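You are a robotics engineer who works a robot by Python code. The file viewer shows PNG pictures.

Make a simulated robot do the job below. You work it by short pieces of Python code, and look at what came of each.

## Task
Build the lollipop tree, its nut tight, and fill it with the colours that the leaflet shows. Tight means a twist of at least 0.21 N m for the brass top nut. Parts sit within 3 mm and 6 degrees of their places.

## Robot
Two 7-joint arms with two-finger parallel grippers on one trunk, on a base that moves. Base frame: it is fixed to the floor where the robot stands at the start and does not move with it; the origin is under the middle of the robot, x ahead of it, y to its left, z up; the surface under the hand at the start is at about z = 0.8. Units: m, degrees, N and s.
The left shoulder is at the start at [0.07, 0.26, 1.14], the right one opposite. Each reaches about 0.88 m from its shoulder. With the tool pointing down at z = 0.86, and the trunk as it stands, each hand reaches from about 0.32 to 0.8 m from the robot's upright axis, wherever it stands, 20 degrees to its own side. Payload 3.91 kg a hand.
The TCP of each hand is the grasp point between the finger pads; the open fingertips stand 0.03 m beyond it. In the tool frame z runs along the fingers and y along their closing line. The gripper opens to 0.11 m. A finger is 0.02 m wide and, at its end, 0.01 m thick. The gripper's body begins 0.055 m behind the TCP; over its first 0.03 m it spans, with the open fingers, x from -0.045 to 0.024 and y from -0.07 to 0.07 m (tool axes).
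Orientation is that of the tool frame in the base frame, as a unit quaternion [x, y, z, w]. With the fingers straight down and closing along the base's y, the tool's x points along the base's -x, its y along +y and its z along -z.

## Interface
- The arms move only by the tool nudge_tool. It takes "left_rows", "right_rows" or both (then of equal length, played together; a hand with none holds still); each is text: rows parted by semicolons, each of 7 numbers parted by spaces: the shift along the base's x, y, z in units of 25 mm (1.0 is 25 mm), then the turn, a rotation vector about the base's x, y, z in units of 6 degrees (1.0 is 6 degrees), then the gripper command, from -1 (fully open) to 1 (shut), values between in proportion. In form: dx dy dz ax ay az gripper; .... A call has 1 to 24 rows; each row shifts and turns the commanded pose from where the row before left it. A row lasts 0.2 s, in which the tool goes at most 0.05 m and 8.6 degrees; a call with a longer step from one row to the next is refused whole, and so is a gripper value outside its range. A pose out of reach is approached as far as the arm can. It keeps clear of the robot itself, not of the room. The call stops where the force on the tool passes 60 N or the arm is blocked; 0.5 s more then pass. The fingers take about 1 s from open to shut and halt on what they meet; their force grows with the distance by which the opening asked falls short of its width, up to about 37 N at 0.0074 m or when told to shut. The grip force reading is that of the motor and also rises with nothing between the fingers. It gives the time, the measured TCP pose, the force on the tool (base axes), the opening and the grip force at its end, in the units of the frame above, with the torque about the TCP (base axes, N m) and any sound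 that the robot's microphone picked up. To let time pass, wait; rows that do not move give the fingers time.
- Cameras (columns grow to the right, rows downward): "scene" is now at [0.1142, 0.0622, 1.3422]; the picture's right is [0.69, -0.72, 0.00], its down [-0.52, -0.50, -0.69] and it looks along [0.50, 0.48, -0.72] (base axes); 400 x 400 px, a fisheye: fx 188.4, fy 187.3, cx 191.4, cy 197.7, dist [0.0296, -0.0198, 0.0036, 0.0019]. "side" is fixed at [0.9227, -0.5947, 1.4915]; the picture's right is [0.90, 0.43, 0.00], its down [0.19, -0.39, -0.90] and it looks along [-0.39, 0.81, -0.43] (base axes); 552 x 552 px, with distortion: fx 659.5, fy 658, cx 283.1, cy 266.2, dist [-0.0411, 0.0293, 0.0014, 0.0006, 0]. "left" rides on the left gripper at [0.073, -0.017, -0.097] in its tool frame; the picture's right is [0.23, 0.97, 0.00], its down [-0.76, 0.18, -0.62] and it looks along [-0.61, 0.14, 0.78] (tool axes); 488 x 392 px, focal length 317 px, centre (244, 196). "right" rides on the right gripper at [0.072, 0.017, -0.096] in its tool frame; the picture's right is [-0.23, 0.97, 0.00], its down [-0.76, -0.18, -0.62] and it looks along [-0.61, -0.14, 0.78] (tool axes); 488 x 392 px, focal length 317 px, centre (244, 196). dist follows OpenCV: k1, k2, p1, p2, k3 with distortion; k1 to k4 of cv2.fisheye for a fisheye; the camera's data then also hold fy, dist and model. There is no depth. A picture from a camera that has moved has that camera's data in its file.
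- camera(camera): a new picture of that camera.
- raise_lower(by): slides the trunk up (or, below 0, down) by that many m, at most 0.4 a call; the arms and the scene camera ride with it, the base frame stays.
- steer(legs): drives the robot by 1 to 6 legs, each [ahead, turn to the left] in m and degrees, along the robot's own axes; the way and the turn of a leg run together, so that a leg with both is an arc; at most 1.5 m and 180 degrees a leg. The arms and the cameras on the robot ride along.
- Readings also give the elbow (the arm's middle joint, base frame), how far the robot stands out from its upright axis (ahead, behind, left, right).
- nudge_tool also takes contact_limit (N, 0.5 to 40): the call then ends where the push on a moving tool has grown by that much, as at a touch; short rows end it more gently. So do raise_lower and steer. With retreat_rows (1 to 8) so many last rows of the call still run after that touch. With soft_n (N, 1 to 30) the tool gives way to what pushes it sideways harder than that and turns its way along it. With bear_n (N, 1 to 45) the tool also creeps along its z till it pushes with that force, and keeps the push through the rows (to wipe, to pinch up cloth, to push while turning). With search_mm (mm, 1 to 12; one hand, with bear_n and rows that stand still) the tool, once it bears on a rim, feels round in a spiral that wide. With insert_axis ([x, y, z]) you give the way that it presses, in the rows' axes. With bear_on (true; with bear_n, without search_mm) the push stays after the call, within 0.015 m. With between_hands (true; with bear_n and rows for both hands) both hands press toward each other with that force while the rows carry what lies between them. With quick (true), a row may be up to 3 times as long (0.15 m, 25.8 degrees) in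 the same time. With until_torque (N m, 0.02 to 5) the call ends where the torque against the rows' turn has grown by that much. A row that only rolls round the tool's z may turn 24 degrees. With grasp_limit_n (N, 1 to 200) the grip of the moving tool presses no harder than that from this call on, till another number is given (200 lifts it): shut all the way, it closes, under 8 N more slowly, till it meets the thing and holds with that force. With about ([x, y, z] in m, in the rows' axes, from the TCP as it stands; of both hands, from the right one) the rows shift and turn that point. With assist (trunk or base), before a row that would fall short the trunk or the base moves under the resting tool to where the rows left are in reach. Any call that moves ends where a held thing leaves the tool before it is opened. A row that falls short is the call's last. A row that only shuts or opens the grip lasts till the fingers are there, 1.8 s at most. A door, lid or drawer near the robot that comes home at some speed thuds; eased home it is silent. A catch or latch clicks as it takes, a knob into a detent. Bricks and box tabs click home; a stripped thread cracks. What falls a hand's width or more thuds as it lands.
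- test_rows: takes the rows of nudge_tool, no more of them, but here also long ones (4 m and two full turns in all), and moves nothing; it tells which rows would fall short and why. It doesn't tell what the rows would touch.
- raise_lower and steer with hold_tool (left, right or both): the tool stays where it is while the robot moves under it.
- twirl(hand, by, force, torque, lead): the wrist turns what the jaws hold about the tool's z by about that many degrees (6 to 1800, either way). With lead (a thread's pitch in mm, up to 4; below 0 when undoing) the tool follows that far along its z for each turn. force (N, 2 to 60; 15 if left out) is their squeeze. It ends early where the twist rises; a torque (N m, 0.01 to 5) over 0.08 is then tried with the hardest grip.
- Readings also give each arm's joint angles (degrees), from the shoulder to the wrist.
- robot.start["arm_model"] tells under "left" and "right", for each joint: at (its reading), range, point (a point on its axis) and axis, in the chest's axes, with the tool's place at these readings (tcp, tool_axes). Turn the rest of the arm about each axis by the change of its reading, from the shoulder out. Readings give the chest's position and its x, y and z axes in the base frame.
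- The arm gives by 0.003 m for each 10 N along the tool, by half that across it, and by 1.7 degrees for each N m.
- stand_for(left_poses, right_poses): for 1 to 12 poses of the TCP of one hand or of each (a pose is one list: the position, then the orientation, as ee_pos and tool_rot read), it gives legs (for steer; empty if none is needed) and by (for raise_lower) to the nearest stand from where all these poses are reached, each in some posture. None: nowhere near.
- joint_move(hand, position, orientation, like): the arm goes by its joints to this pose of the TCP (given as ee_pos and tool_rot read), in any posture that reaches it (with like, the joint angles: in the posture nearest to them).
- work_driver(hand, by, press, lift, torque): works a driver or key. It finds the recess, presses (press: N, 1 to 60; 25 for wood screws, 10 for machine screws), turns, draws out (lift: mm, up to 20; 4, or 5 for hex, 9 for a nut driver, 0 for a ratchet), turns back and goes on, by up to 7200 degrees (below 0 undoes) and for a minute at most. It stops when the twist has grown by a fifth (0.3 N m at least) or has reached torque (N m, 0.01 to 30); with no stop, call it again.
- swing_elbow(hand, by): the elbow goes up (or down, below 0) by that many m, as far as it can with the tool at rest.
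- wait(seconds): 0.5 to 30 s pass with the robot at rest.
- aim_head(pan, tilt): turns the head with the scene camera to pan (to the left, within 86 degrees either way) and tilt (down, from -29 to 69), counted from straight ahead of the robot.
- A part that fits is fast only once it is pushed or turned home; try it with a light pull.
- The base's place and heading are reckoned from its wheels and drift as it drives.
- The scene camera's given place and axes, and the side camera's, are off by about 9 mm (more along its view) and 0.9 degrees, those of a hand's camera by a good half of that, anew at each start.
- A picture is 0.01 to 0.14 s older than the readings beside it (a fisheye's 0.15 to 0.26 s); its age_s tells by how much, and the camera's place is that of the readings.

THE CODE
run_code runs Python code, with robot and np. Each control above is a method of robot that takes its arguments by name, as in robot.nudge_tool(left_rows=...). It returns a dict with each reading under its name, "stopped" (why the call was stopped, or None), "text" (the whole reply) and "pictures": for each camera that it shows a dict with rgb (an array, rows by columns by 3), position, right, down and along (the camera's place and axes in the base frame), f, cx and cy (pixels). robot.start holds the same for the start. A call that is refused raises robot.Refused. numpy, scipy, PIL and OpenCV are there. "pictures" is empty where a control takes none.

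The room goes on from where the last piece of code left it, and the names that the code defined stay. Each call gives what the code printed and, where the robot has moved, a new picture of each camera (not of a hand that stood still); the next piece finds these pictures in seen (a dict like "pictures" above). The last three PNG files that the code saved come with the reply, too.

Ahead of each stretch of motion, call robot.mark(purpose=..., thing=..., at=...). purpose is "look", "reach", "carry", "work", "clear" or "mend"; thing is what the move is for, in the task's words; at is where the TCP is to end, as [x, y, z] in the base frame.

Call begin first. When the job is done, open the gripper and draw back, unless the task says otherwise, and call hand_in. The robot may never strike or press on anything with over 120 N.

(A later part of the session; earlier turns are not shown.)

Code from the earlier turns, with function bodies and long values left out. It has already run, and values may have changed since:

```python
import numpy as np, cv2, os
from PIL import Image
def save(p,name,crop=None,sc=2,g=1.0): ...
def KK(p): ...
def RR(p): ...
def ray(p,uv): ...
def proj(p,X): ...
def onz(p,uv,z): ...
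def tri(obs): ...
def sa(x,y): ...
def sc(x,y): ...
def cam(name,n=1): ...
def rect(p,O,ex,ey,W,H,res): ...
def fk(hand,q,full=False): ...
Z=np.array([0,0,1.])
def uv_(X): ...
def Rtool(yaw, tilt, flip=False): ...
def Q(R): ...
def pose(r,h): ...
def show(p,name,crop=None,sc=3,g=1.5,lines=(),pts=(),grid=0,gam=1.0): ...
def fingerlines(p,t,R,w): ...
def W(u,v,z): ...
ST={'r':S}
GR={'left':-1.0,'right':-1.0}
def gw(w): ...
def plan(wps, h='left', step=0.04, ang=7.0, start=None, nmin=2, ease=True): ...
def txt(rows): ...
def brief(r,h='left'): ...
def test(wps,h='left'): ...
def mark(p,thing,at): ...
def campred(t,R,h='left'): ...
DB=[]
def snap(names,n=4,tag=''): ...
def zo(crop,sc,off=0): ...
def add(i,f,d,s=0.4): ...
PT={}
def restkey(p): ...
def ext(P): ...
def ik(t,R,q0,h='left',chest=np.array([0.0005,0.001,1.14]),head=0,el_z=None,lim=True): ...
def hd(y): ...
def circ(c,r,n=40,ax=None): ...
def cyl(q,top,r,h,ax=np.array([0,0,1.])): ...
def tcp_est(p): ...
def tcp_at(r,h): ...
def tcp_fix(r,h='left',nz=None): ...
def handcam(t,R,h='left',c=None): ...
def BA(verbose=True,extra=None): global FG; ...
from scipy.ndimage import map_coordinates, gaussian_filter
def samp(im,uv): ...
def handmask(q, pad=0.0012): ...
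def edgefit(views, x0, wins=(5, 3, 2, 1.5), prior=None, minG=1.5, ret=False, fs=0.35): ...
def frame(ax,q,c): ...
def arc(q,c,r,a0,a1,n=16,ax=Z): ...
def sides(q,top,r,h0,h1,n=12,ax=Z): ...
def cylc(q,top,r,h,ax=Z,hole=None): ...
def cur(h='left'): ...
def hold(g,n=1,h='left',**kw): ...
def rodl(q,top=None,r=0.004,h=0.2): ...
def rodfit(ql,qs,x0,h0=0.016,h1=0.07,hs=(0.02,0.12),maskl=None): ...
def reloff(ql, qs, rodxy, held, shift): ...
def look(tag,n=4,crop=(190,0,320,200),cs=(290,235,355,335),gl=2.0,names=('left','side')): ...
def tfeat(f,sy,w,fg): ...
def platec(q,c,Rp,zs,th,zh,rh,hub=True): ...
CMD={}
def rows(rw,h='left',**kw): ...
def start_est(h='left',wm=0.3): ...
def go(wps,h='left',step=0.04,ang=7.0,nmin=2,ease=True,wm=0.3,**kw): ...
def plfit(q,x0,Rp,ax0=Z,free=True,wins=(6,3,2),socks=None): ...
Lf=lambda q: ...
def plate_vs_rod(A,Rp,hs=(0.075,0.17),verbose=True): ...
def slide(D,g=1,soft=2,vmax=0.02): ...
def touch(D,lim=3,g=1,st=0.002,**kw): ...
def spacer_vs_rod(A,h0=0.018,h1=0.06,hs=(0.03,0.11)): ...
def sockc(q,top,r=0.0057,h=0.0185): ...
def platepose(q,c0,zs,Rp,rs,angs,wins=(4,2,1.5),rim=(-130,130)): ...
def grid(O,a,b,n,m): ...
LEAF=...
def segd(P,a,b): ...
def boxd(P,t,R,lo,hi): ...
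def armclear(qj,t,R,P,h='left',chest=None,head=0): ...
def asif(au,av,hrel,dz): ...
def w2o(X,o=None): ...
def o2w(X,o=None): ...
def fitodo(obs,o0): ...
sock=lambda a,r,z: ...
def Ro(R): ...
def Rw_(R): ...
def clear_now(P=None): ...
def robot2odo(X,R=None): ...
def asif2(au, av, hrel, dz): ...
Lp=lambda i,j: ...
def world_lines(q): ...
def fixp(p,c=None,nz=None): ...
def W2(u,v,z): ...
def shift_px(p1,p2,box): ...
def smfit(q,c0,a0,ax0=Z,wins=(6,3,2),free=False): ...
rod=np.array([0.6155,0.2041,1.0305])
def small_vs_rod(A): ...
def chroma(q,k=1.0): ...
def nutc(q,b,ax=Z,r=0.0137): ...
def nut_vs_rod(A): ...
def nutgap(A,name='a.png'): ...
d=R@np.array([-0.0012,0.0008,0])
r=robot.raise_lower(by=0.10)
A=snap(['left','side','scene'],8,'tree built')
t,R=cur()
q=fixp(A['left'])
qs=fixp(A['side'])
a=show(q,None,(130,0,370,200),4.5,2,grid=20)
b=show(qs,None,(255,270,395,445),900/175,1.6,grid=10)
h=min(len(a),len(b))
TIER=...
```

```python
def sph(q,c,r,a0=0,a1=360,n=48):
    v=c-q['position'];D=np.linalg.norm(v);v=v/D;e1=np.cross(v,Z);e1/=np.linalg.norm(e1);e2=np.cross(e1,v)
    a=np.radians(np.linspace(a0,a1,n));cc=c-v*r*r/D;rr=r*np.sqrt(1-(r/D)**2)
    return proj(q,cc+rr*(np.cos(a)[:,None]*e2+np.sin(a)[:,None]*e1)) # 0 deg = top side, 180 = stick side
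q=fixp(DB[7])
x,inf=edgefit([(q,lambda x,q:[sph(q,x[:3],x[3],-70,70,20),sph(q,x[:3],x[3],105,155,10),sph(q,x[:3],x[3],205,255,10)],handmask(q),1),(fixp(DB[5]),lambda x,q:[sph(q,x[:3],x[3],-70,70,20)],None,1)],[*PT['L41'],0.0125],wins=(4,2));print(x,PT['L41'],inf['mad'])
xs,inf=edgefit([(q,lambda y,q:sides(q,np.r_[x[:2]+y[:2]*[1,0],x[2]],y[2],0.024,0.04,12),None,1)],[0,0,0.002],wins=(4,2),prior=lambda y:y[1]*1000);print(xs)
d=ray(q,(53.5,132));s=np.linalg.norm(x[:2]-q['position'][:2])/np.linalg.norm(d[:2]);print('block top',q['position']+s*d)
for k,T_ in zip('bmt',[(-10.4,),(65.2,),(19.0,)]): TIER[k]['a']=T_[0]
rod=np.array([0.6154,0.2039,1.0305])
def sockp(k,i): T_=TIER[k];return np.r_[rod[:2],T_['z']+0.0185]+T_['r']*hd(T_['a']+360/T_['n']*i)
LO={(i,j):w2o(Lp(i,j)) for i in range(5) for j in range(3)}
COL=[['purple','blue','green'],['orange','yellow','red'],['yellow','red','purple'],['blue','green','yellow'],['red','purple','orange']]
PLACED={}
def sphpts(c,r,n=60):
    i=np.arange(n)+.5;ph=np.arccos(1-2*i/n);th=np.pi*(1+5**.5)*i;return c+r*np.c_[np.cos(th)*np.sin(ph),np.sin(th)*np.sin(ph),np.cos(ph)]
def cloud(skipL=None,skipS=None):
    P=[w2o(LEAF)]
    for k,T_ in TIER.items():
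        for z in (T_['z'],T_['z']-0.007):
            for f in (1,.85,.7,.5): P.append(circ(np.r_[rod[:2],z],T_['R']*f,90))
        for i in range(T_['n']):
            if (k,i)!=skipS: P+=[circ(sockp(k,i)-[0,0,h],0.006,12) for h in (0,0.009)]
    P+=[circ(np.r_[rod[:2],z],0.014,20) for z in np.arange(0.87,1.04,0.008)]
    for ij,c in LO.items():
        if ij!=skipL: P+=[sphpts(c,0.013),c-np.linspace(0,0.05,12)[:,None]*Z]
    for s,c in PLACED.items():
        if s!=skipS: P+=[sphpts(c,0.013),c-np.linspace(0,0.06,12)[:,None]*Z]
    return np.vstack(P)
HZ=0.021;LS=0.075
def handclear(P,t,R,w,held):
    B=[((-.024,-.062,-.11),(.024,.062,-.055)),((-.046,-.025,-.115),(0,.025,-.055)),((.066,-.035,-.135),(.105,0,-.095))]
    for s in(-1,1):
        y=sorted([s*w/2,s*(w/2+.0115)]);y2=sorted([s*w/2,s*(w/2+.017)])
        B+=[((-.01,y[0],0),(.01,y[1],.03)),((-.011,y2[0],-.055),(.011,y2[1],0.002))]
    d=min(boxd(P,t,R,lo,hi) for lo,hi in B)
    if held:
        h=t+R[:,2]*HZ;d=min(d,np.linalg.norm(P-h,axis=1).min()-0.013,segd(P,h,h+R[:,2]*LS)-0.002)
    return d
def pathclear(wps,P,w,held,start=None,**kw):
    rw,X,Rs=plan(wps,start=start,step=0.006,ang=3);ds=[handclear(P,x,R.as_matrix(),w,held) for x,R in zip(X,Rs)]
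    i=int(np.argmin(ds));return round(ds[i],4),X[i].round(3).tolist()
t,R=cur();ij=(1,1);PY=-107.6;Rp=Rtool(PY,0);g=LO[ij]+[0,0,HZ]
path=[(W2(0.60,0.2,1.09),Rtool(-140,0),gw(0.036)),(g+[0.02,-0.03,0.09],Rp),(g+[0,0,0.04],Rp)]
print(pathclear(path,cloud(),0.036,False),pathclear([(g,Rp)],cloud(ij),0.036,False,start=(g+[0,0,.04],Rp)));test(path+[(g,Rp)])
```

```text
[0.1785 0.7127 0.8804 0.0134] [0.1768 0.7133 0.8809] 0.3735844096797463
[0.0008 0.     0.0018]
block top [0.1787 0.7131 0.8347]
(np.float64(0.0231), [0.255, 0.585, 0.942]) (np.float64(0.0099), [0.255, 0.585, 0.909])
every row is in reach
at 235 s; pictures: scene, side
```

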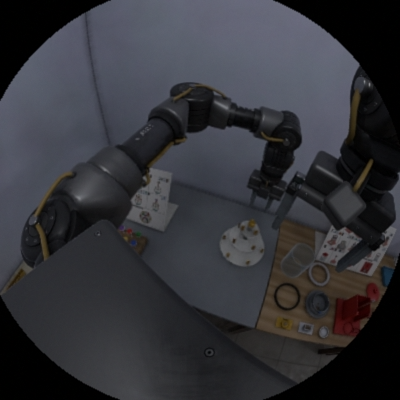

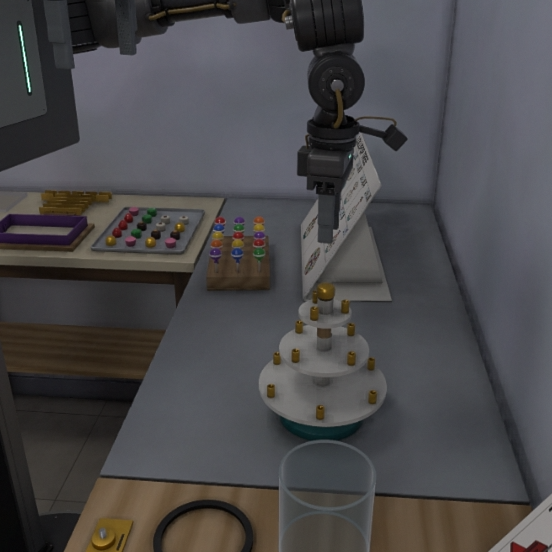

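```python
mark('reach','yellow lollipop',g)
r=go(path,step=0.045,ang=8)
A=snap(['left','side'],6,'pre L11');q=fixp(A['left']);t,R=cur()
RH=0.0128
def headc(q,c,r=None):
    r=RH if r is None else r
    return [sph(q,c,r,-150,150,50)]
def headfit(q,c0,zfix=True,free_r=False,wins=(6,3,2)):
    f=(lambda x,q:headc(q,np.r_[x[:2],c0[2]],x[2])) if free_r else (lambda x,q:headc(q,np.r_[x[:2],c0[2]]))
    x,inf=edgefit([(q,f,handmask(q),1)],[*c0[:2],RH] if free_r else c0[:2],wins=wins);return x,inf
L=[];E=[]
for k,c in LO.items():
    uv=proj(q,c)
    if 30<uv[0]<458 and 25<uv[1]<225 and not handmask(q)[int(uv[1]),int(uv[0])]:
        x,inf=headfit(q,c,free_r=True);print(k,((x[:2]-c[:2])*1000).round(1),x[2].round(4),inf['n'],round(inf['mad'],2));L+=headc(q,np.r_[x[:2],c[2]],x[2]);E.append(inf['E'][0])
show(q,'a.png',(0,0,488,280),3.5,2,L,E,grid=20)
```

```text
t=238.7 left stop: None pos [0.2568 0.5867 0.9435] uv [0.45   0.4557] F [0.0, 0.9, 0.1] T [0.0, 0.0, 0.01] w 0.0356 gf 0.0 q [81.2, 94.5, -128.2, 115.0, -45.5, -17.5, -5.9] el [0.1017, 0.661, 1.3726] chest [0.0556, 0.0209, 1.3892]
    ["left joints allow a turn about the tool's z of: [160.0, -170.0]"]
    err mm [1.7 1.3 1.5] deg [ 0.07 -0.09 -0.06]
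ids {'left': 96, 'side': 97}
(0, 0) [-2.4 -0.4] 0.0125 [44] 0.29
(0, 2) [-2.  -0.4] 0.0127 [48] 0.22
(1, 1) [-1.6 -1.1] 0.013 [48] 0.36
(1, 2) [-1.5 -0.1] 0.0134 [47] 0.2
(2, 0) [-1.3 -0.6] 0.0136 [50] 0.23
(2, 1) [-1.8 -0.5] 0.0128 [49] 0.28
at 239 s; pictures: scene, left, side, a.png
```

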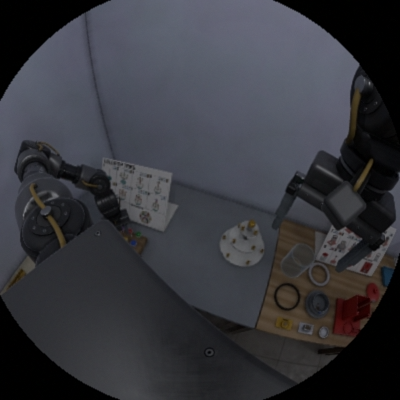

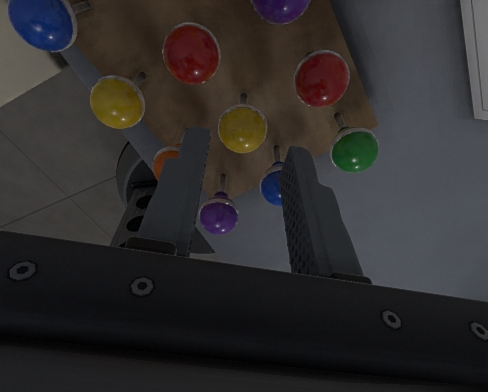

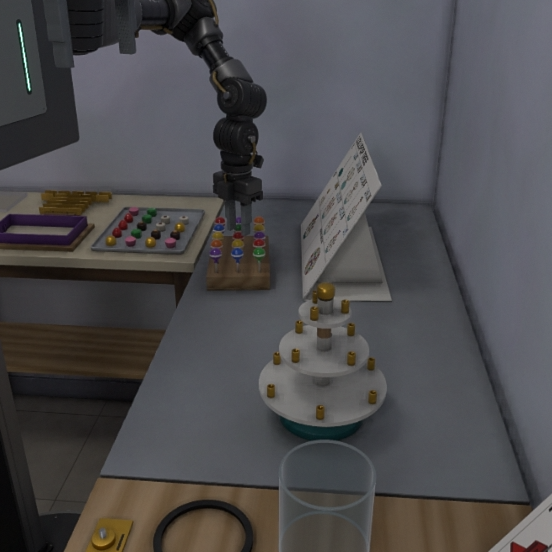

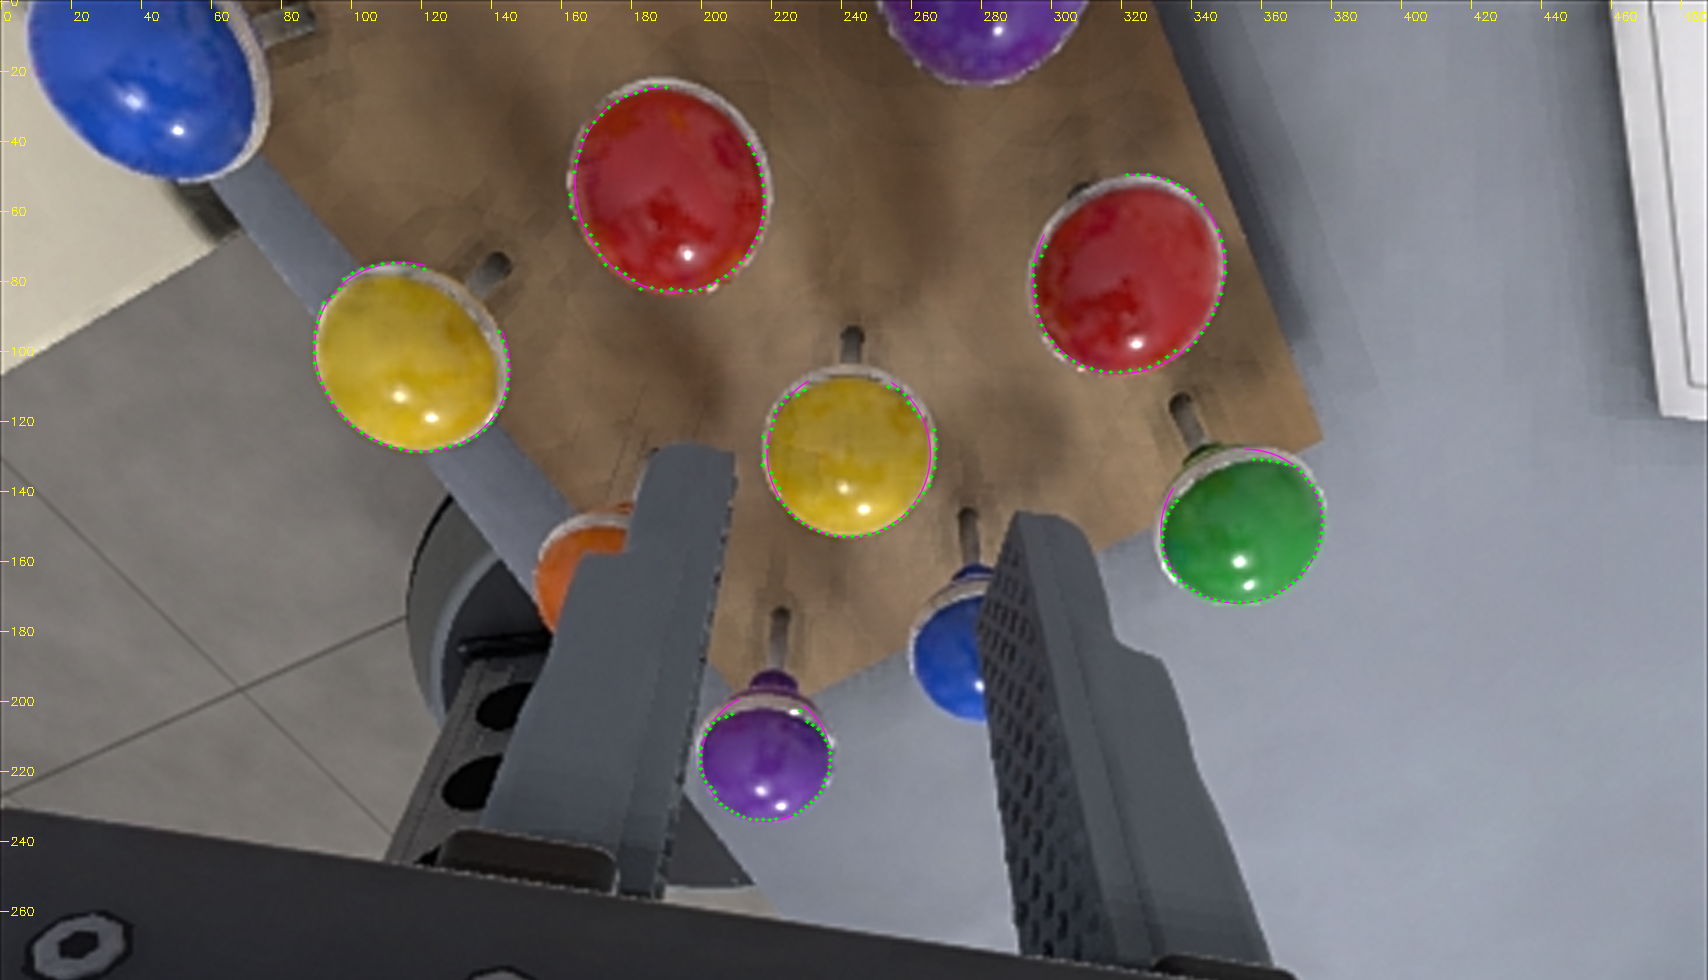

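```python
def satim(q):
    im=gaussian_filter(q['rgb'].astype(float),(0.3,0.3,0));s=(im.max(2)-im.min(2))
    p=dict(q);p['rgb']=np.repeat((s*2)[...,None],3,2);return p
HM=np.array([0.013,0.0013])
def headc(q,c,hm=None,ax=Z):
    hm=HM if hm is None else hm
    return [sph(q,c,hm[0],-75,75,26),arc(q,c+hm[1]*ax,np.sqrt(hm[0]**2-hm[1]**2),-70,70,24,ax)]
ks=[(0,0),(0,2),(1,1),(1,2),(2,0),(2,1)]
x0=np.r_[np.concatenate([LO[k][:2]+[-.0018,-.0005] for k in ks]),0.881,HM]
x,inf=edgefit([(q,lambda x,q:sum([headc(q,np.r_[x[2*i:2*i+2],x[12]],x[13:15]) for i in range(6)],[]),handmask(q),1)],x0,wins=(2,1.5),prior=lambda x:(x[12]-0.881)*2000)
print(x[12:],inf['mad']);HM=x[13:15].copy()
dd=np.array([x[2*i:2*i+2]-LO[k][:2] for i,k in enumerate(ks)]);print(dd*1000)
show(q,'a.png',(70,10,400,250),5,2,sum([headc(q,np.r_[x[2*i:2*i+2],x[12]]) for i in range(6)],[]),grid=20)
for k in LO: LO[k]=np.r_[LO[k][:2]+dd.mean(0),0.881]
def headfit(q,c0,wins=(6,3,1.5),zs=2000):
    x,inf=edgefit([(q,lambda x,q:headc(q,x),handmask(q,0.0005),1)],c0,wins=wins,prior=lambda x:(x[2]-c0[2])*zs);return x,inf
g=np.r_[x[4:6],0.881+HZ]
r=go([(g,Rp)],step=0.015)
A=snap(['left'],4,'at L11');q=fixp(A['left']);t,R=cur()
c,inf=headfit(q,g-[0,0,HZ]);print(c,inf['mad'],'in tool',R.T@(c-t))
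show(q,'b.png',(170,90,330,230),7,2.2,headc(q,c),[inf['E'][0]],grid=10)
```

```text
[0.881  0.0135 0.0032] 0.2333960936338128
[[-2.1211  1.395 ]
 [-2.5467  0.5295]
 [-1.4841 -0.3743]
 [-1.8084  0.1595]
 [-1.2944 -0.4532]
 [-1.7666  0.1694]]
t=239.9 left stop: None pos [0.2537 0.5855 0.9017] uv [0.4467 0.4557] F [-0.9, 0.8, 0.0] T [0.02, 0.0, -0.01] w 0.0356 gf 0.1 q [75.1, 88.2, -133.4, 110.1, -33.5, -17.6, -6.2] el [0.1383, 0.6601, 1.3604] chest [0.0557, 0.0209, 1.3892]
    ["left joints allow a turn about the tool's z of: [160.0, -170.0]"]
    err mm [ 0.1  0.5 -0.3] deg [ 0.   -0.    0.03]
ids {'left': 98}
[0.2536 0.5889 0.8835] 0.28534495353777156 in tool [ 0.0034 -0.0002  0.0181]
at 240 s; pictures: scene, left, side, a.png, b.png
```

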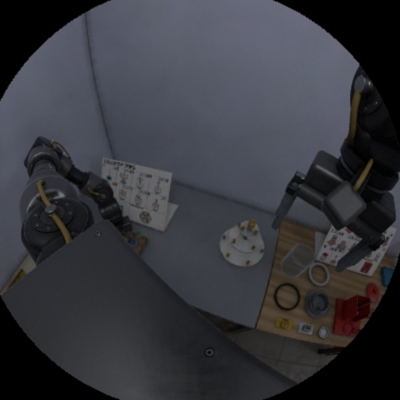

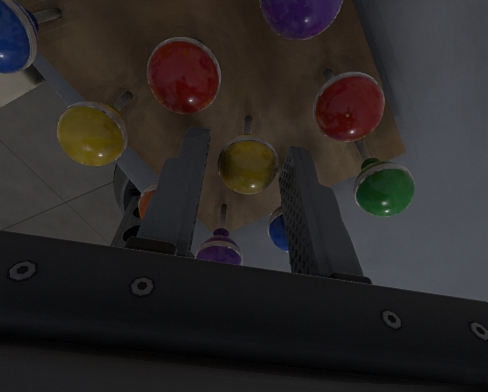

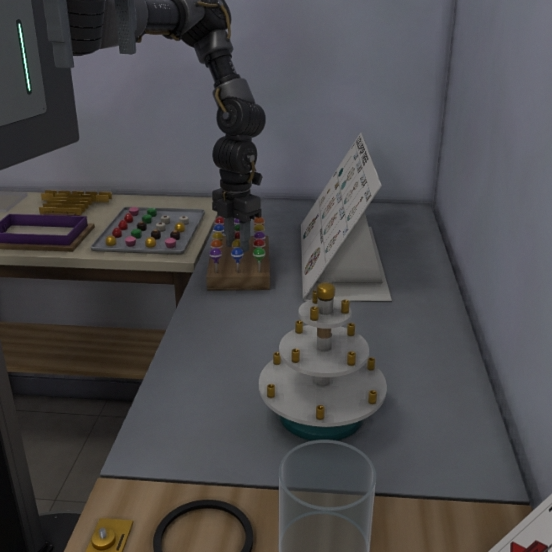

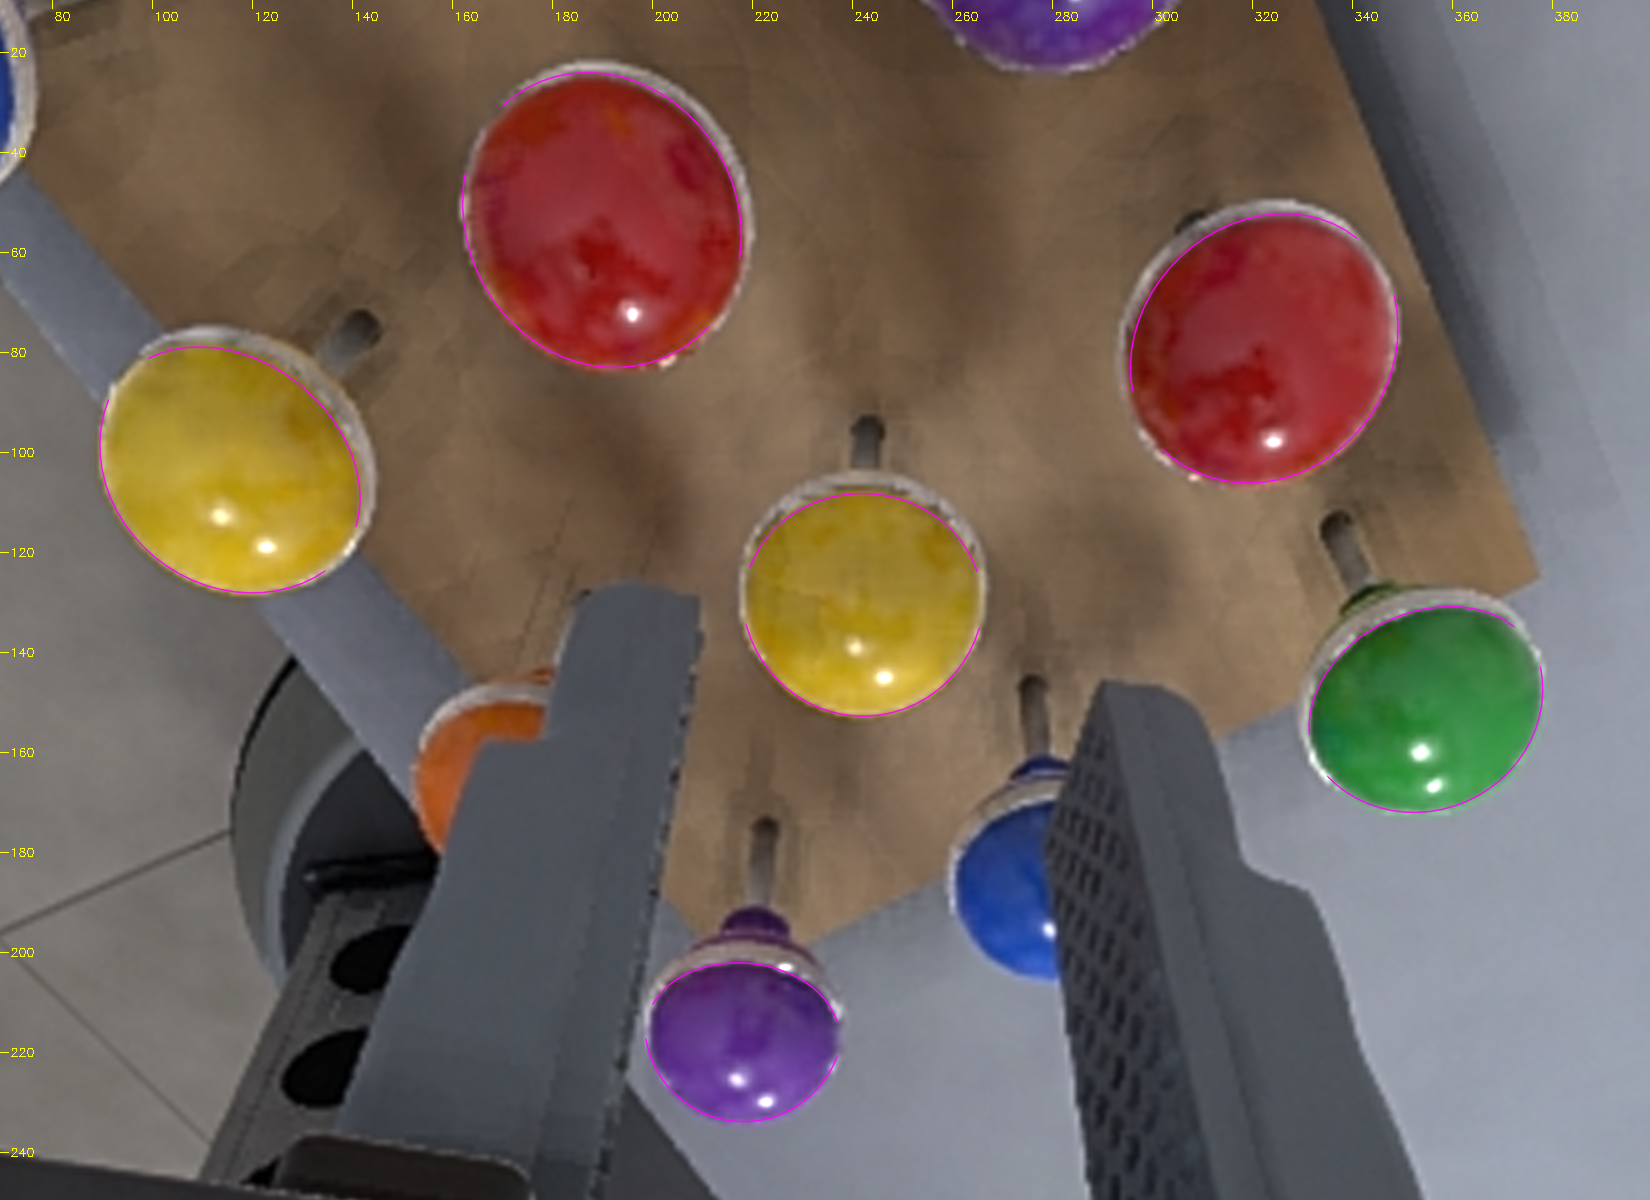

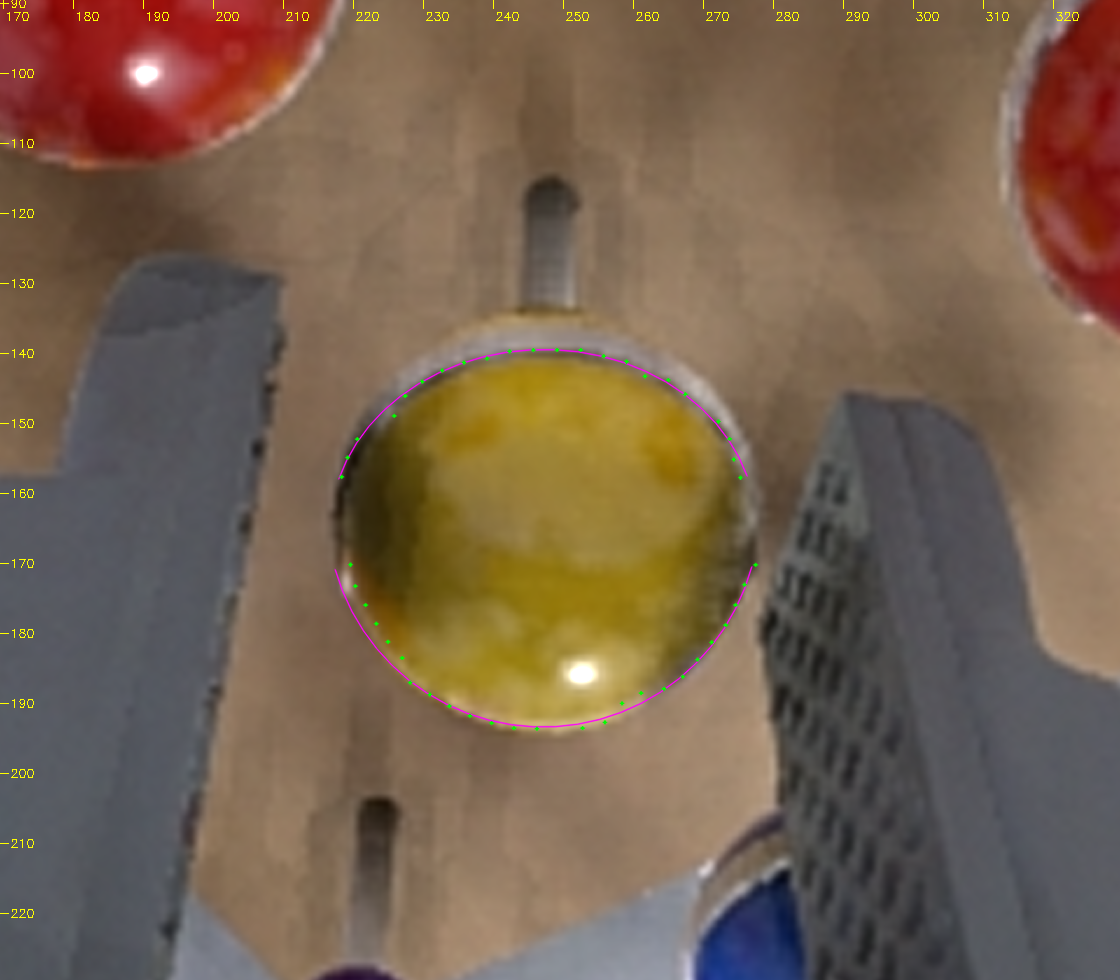

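```python
HM=np.array([0.0131,0.0022])
c,inf=headfit(q,np.r_[c[:2],0.881],zs=20000);print('in tool',R.T@(c-t),inf['mad'])
r=hold(1,1,grasp_limit_n=15)
A=snap(['left'],4,'grip L11');q=fixp(A['left']);t,R=cur()
c,inf=headfit(q,np.r_[c[:2],0.881],zs=20000);HIN=R.T@(c-t);print('in tool',HIN,inf['mad'])
S1=('b',1);s=sockp(*S1);Ry=Rtool(-130,0)
mark('carry','yellow lollipop',s+[0,0,0.08])
r=go([(t+[0,0,0.04],R)],step=0.015,wm=1)
A=snap(['left','side'],6,'lift L11');q=fixp(A['left'])
a=show(q,None,(190,60,310,210),6,2.2,grid=10);b=show(A['side'],None,(200,190,290,280),10,1.6,grid=10)
Image.fromarray(np.hstack([a,b])).save('a.png')
```

```text
in tool [0.0017 0.0007 0.0206] 0.4015252267995711
t=241.0 left stop: None pos [0.2541 0.5852 0.9021] uv [0.4469 0.4553] F [0.2, 0.4, 0.7] T [0.07, -0.05, 0.0] w 0.0254 gf 13.9 q [75.1, 88.2, -133.3, 110.2, -33.6, -17.6, -6.2] el [0.1383, 0.6601, 1.3604] chest [0.0557, 0.0207, 1.3892]
    ["left joints allow a turn about the tool's z of: [160.0, -170.0]"]
ids {'left': 99}
in tool [ 0.0027 -0.0004  0.021 ] 0.38710148063532346
t=242.2 left stop: None pos [0.2521 0.5845 0.9402] uv [0.4448 0.4553] F [-0.4, -0.5, 1.2] T [0.0, -0.01, 0.0] w 0.0254 gf 13.4 q [79.0, 94.5, -126.8, 115.6, -45.0, -17.9, -5.5] el [0.1048, 0.6612, 1.3724] chest [0.0559, 0.0209, 1.3892]
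    ["left joints allow a turn about the tool's z of: [160.0, -170.0]"]
    err mm [-1.2 -0.8 -1.8] deg [ 0.03  0.   -0.01]
ids {'left': 100, 'side': 101}
at 242 s; pictures: scene, left, side, a.png
```

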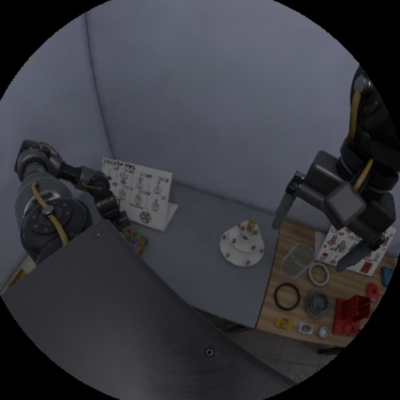

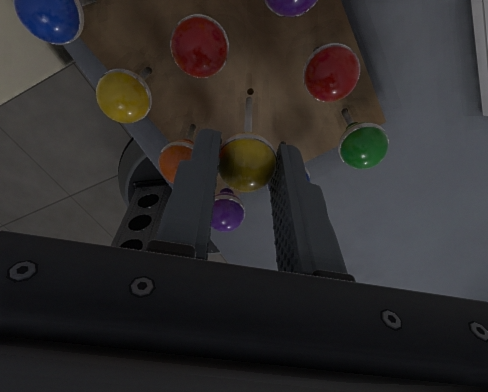

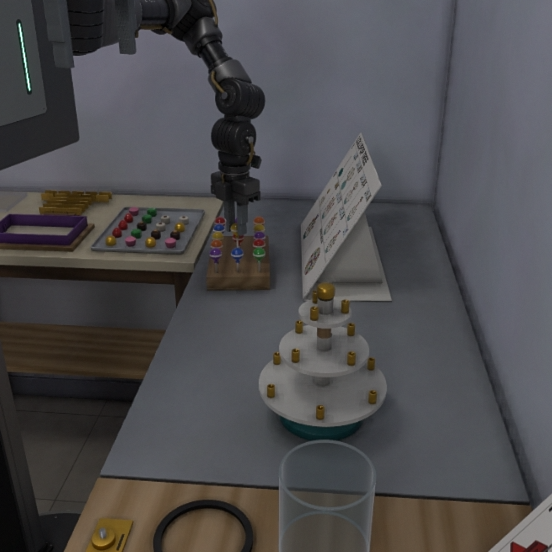

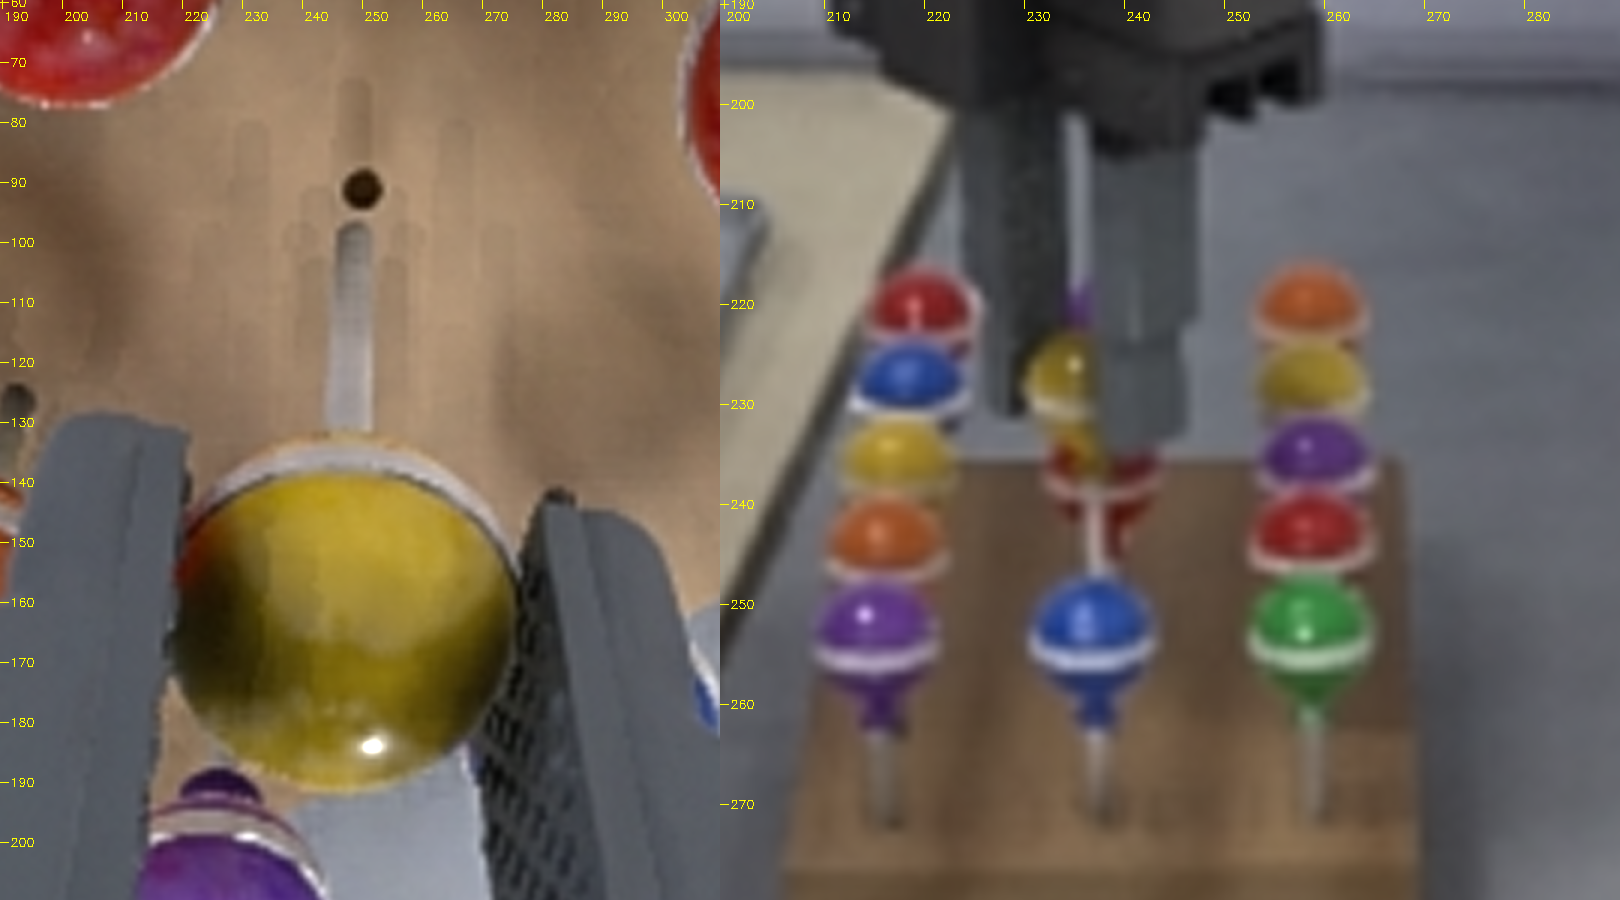

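```python
t,R=cur()
def stickc(q,h,tip,r=0.00195):
    ax=(h-tip)/np.linalg.norm(h-tip);Ln=np.linalg.norm(h-tip)
    return sides(q,h,r,Ln-0.036,Ln-0.002,16,ax)+[arc(q,tip,r,-65,65,9,ax)]
c,inf=headfit(q,t+R@HIN,zs=20000);hin=R.T@(c-t);print(hin)
x,inf=edgefit([(q,lambda x,q:stickc(q,c,t+R@np.array([hin[0],x[0],x[1]]),x[2]),None,1)],[0,0.021+0.074,0.002],wins=(6,3,1.5));print(x,inf['mad'],inf['sd'])
hole=onz(q,(249.8,91.2),0.835);print('hole',hole,LO[(1,1)])
for zb_ in (0.83,0.8325,0.835):
    print(zb_,onz(q,(249.8,91.2),zb_),onz(fixp(DB[98]),(248.2,118.5),zb_),onz(fixp(DB[96]),(243.2,95.7),zb_))
show(q,'a.png',(210,80,290,200),8,2.2,stickc(q,c,t+R@np.array([hin[0],x[0],x[1]]),x[2])+headc(q,c),[inf['E'][0]],grid=10)
LS=x[1]-hin[2];RS=x[2];TIN=np.array([hin[0],x[0],x[1]]);print(LS)
del LO[(1,1)]
hov=s+[0,0,0.010]-Ry@TIN;P=cloud(None,S1)
path=[(t+[0,0,0.06],R),(t+[0.05,-0.04,0.085],Rtool(-112,0)),(hov+[-0.05,0.06,0.045],Ry),(hov+[0,0.003,0.018],Ry),(hov,Ry)]
print(hov,pathclear(path,P,0.027,True),pathclear([(hov-[0,0,0.028],Ry)],cloud(None,S1),0.036,False,start=(hov,Ry)));test(path+[(hov-[0,0,0.03],Ry)])
```

```text
[ 0.0022 -0.0002  0.021 ]
[-0.0007  0.0947 -0.    ] 0.25467948408176966 [0.0001 0.0006 0.0001]
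hole [0.2544 0.5873 0.835 ] [0.2533 0.5856 0.881 ]
0.83 [0.2543 0.5855 0.83  ] [0.2542 0.5851 0.83  ] [0.254  0.5843 0.83  ]
0.8325 [0.2544 0.5864 0.8325] [0.2542 0.5862 0.8325] [0.2541 0.5852 0.8325]
0.835 [0.2544 0.5873 0.835 ] [0.2543 0.5874 0.835 ] [0.2542 0.5862 0.835 ]
0.07369520930679255
[0.6729 0.2703 0.9867] (np.float64(0.0154), [0.673, 0.27, 0.987]) (np.float64(0.0095), [0.673, 0.27, 0.959])
every row is in reach
at 242 s; pictures: scene, side, a.png
```

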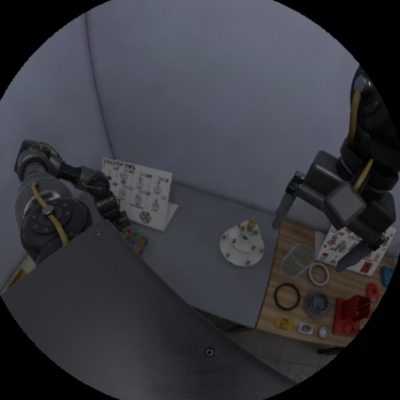

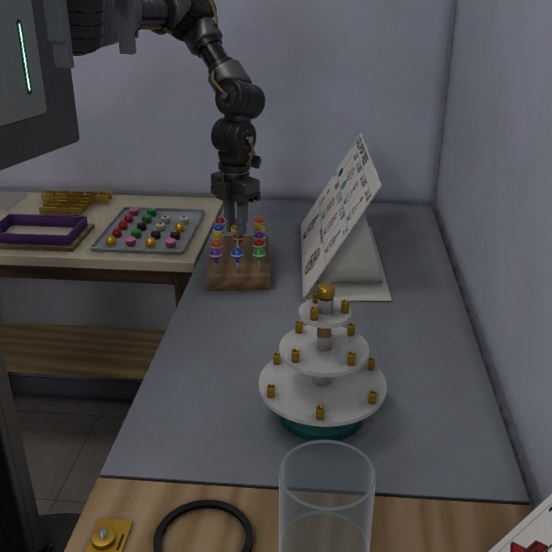

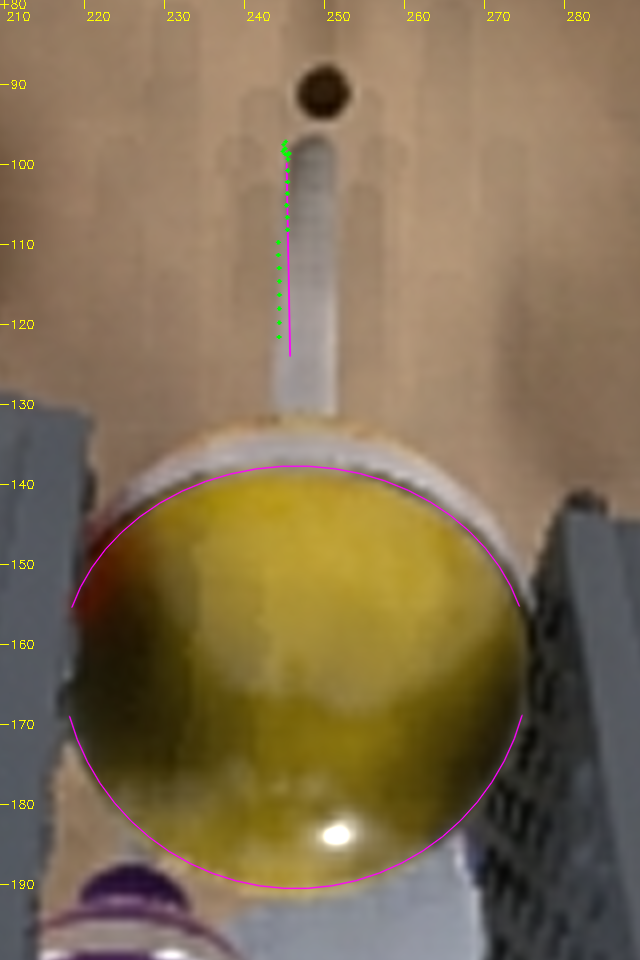

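```python
RS=0.0019
x,inf=edgefit([(q,lambda x,q:stickc(q,c,t+R@np.array([hin[0],x[0],x[1]]),RS),None,1)],[0.0013,0.021+0.070],wins=(2.5,1.5));print(x,inf['mad'],inf['sd'])
show(q,'b.png',(210,80,290,200),8,2.2,stickc(q,c,t+R@np.array([hin[0],x[0],x[1]]),RS)+headc(q,c),[inf['E'][0]],grid=10)
LS=x[1]-hin[2];TIN=np.array([hin[0],x[0],x[1]]);HIN=hin;print(LS,TIN)
assert 0.062<LS<0.08 and inf['mad']<0.4
hov=s+[0,0,0.010]-Ry@TIN
path=[(t+[0,0,0.06],R),(t+[0.05,-0.04,0.085],Rtool(-112,0)),(hov+[-0.05,0.06,0.045],Ry),(hov+[0,0.003,0.018],Ry),(hov,Ry)]
print(pathclear(path,P,0.027,True))
r=go(path,step=0.045,ang=8)
A=snap(['left','side'],6,'hover b1');q=fixp(A['left']);qs=fixp(A['side']);t,R=cur()
def sockring(q,s): return [arc(q,s,0.006,-170,170,30),arc(q,s,0.0043,-170,170,24)]
a=show(q,None,(200,50,300,200),6,2.2,sockring(q,s)+stickc(q,t+R@HIN,t+R@TIN,RS),grid=10);b=show(qs,None,(340,295,400,375),900/80,1.6,sockring(qs,s)+stickc(qs,t+R@HIN,t+R@TIN,RS),grid=10)
Image.fromarray(np.hstack([a,b])).save('a.png')
```

```text
[0.0014 0.0948] 0.18876236652514428 [0.0001 0.0003]
0.07379008473263336 [0.0022 0.0014 0.0948]
(np.float64(0.0155), [0.671, 0.272, 0.987])
t=245.8 left stop: None pos [0.6728 0.2706 0.9878] uv [0.7251 0.0115] F [0.1, -0.2, -0.4] T [0.02, -0.04, -0.02] w 0.0254 gf 13.4 q [85.3, 18.0, -113.1, 61.4, -66.0, 7.5, 4.5] el [0.4836, 0.3816, 1.3437] chest [0.0569, 0.0201, 1.3859]
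    ["left joints allow a turn about the tool's z of: [190.0, -180.0]"]
    err mm [ 1.6 -1.1  1. ] deg [-0.16 -0.2  -0.05]
ids {'left': 102, 'side': 103}
at 246 s; pictures: scene, left, side, b.png, a.png
```

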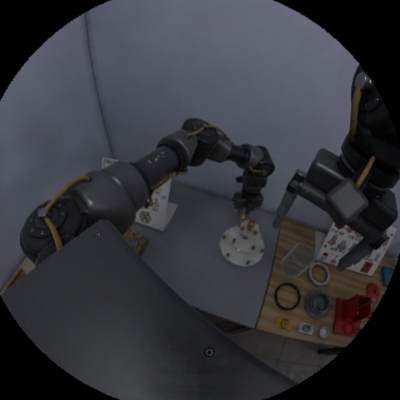

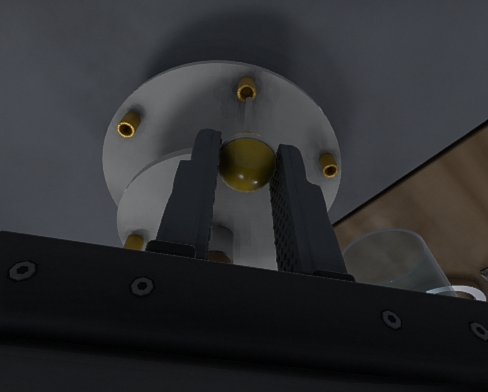

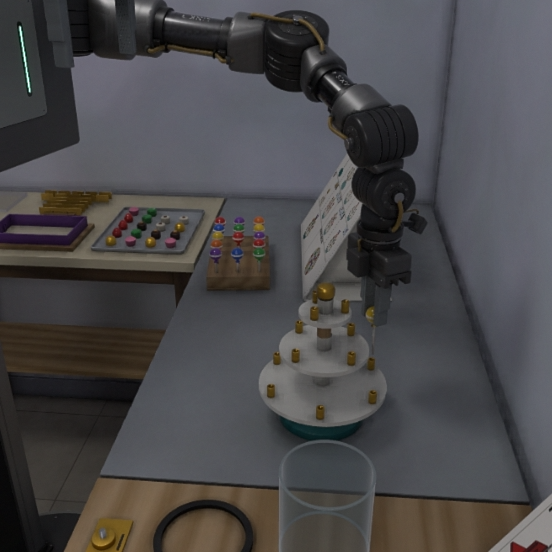

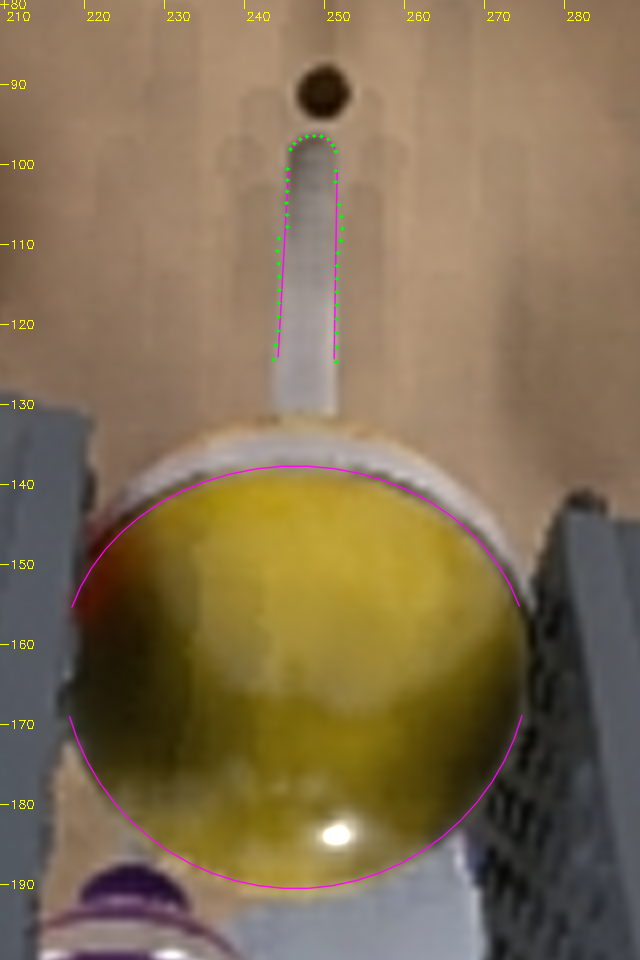

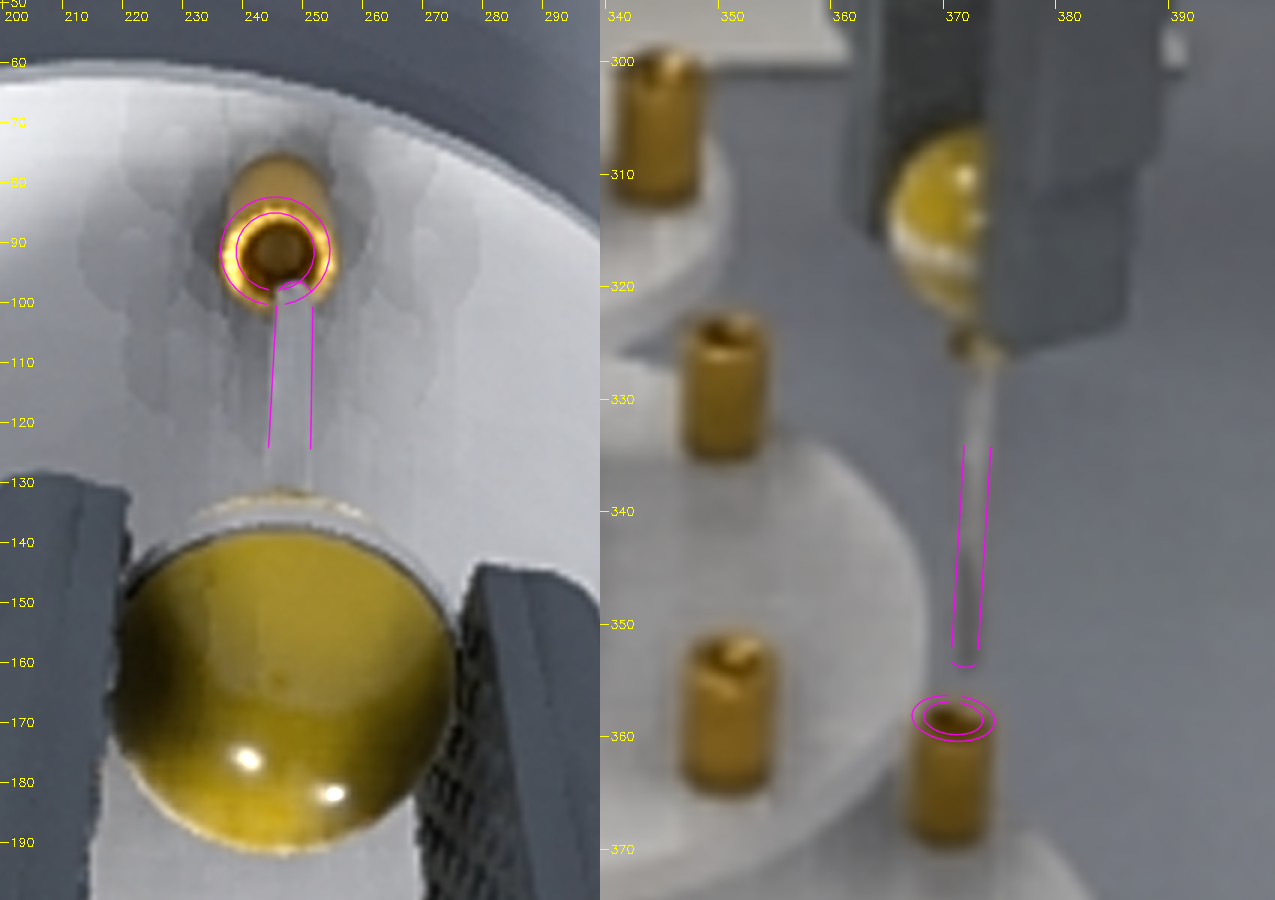

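```python
SR=np.array([0.0062,0.0039])
def sockm(q,s,sr=None):
    sr=SR if sr is None else sr
    return [arc(q,s-[0,0,0.0185],sr[0],-80,80,14),arc(q,s,sr[0],95,150,8),arc(q,s,sr[0],-150,-95,8)]+sides(q,s,sr[0],0.002,0.016,5)
def goldim(q):
    im=q['rgb'].astype(float);sat=np.clip((im[...,0]-im[...,2])/(im[...,0]+im[...,2]+10),-0.05,0.2)
    p=dict(q);p['rgb']=np.repeat(((sat+0.1)*600)[...,None],3,2);return p
def sockfit(q,s0,wins=(4,2.5,1.5),free=False):
    f=lambda x:(np.r_[x[:2],s0[2]],x[2:4] if free else SR)
    x,inf=edgefit([(goldim(q),lambda x,q:sockm(q,*f(x)),handmask(q),1),(q,lambda x,q:[arc(q,f(x)[0],f(x)[1][1],-130,130,20)],handmask(q),0.7)],[*s0[:2],*SR] if free else s0[:2],wins=wins)
    return f(x)[0],f(x)[1],inf
s2,sr,inf=sockfit(q,s,wins=(2.5,1.5),free=True);print(s2,s,sr,inf['mad'],inf['n']);SR=sr.copy()
tip=t+R@TIN;off=s2-tip;print('off',off*1000)
show(q,'b.png',(225,65,275,115),16,2.2,sockm(q,s2)+[arc(q,s2,SR[1],-130,130,20)],inf['E'],grid=10)
assert np.hypot(*off[:2])<0.004
rw=np.array([[off[0],off[1],-0.005,0,0,0,1]]+[[0,0,-0.003,0,0,0,1]]*10);rw[:,:3]/=0.025
r=rows(rw,contact_limit=3)
A=snap(['left','side'],6,'in b1');q=fixp(A['left']);qs=fixp(A['side']);t,R=cur();print('tip',t+R@TIN,'depth',s[2]-(t+R@TIN)[2])
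a=show(q,None,(200,50,300,200),6,2.2,grid=10);b=show(qs,None,(340,295,400,375),900/80,1.6,grid=10)
Image.fromarray(np.hstack([a,b])).save('a.png')
```

```text
[0.6735 0.2709 0.882 ] [0.6737 0.2724 0.882 ] [0.0065 0.0044] 0.287819267254804 [40, 20]
off [ -1.7081   0.0712 -11.4901]
t=248.4 left stop: stopped in row 11 (left hand): the force on the tool changed by as much as was asked; the commanded pose now lies on the row's line, as far along as the tool got pos [0.6708 0.2701 0.9594] uv [0.723  0.0118] F [-0.1, 0.1, 1.1] T [-0.04, -0.01, -0.03] w 0.0254 gf 13.3 q [82.4, 17.2, -113.7, 58.8, -63.7, 6.8, 3.2] el [0.4833, 0.3753, 1.3234] chest [0.0559, 0.0206, 1.3855]
    ["left joints allow a turn about the tool's z of: [190.0, -180.0]", "stopped in row 11 (left hand): the force on the tool changed by as much as was asked; the commanded pose now lies on the row's line, as far along as the tool got"]
ids {'left': 104, 'side': 105}
tip [0.6726 0.2705 0.8656] depth 0.016407953776004236
at 248 s; pictures: scene, left, side, b.png, a.png
```

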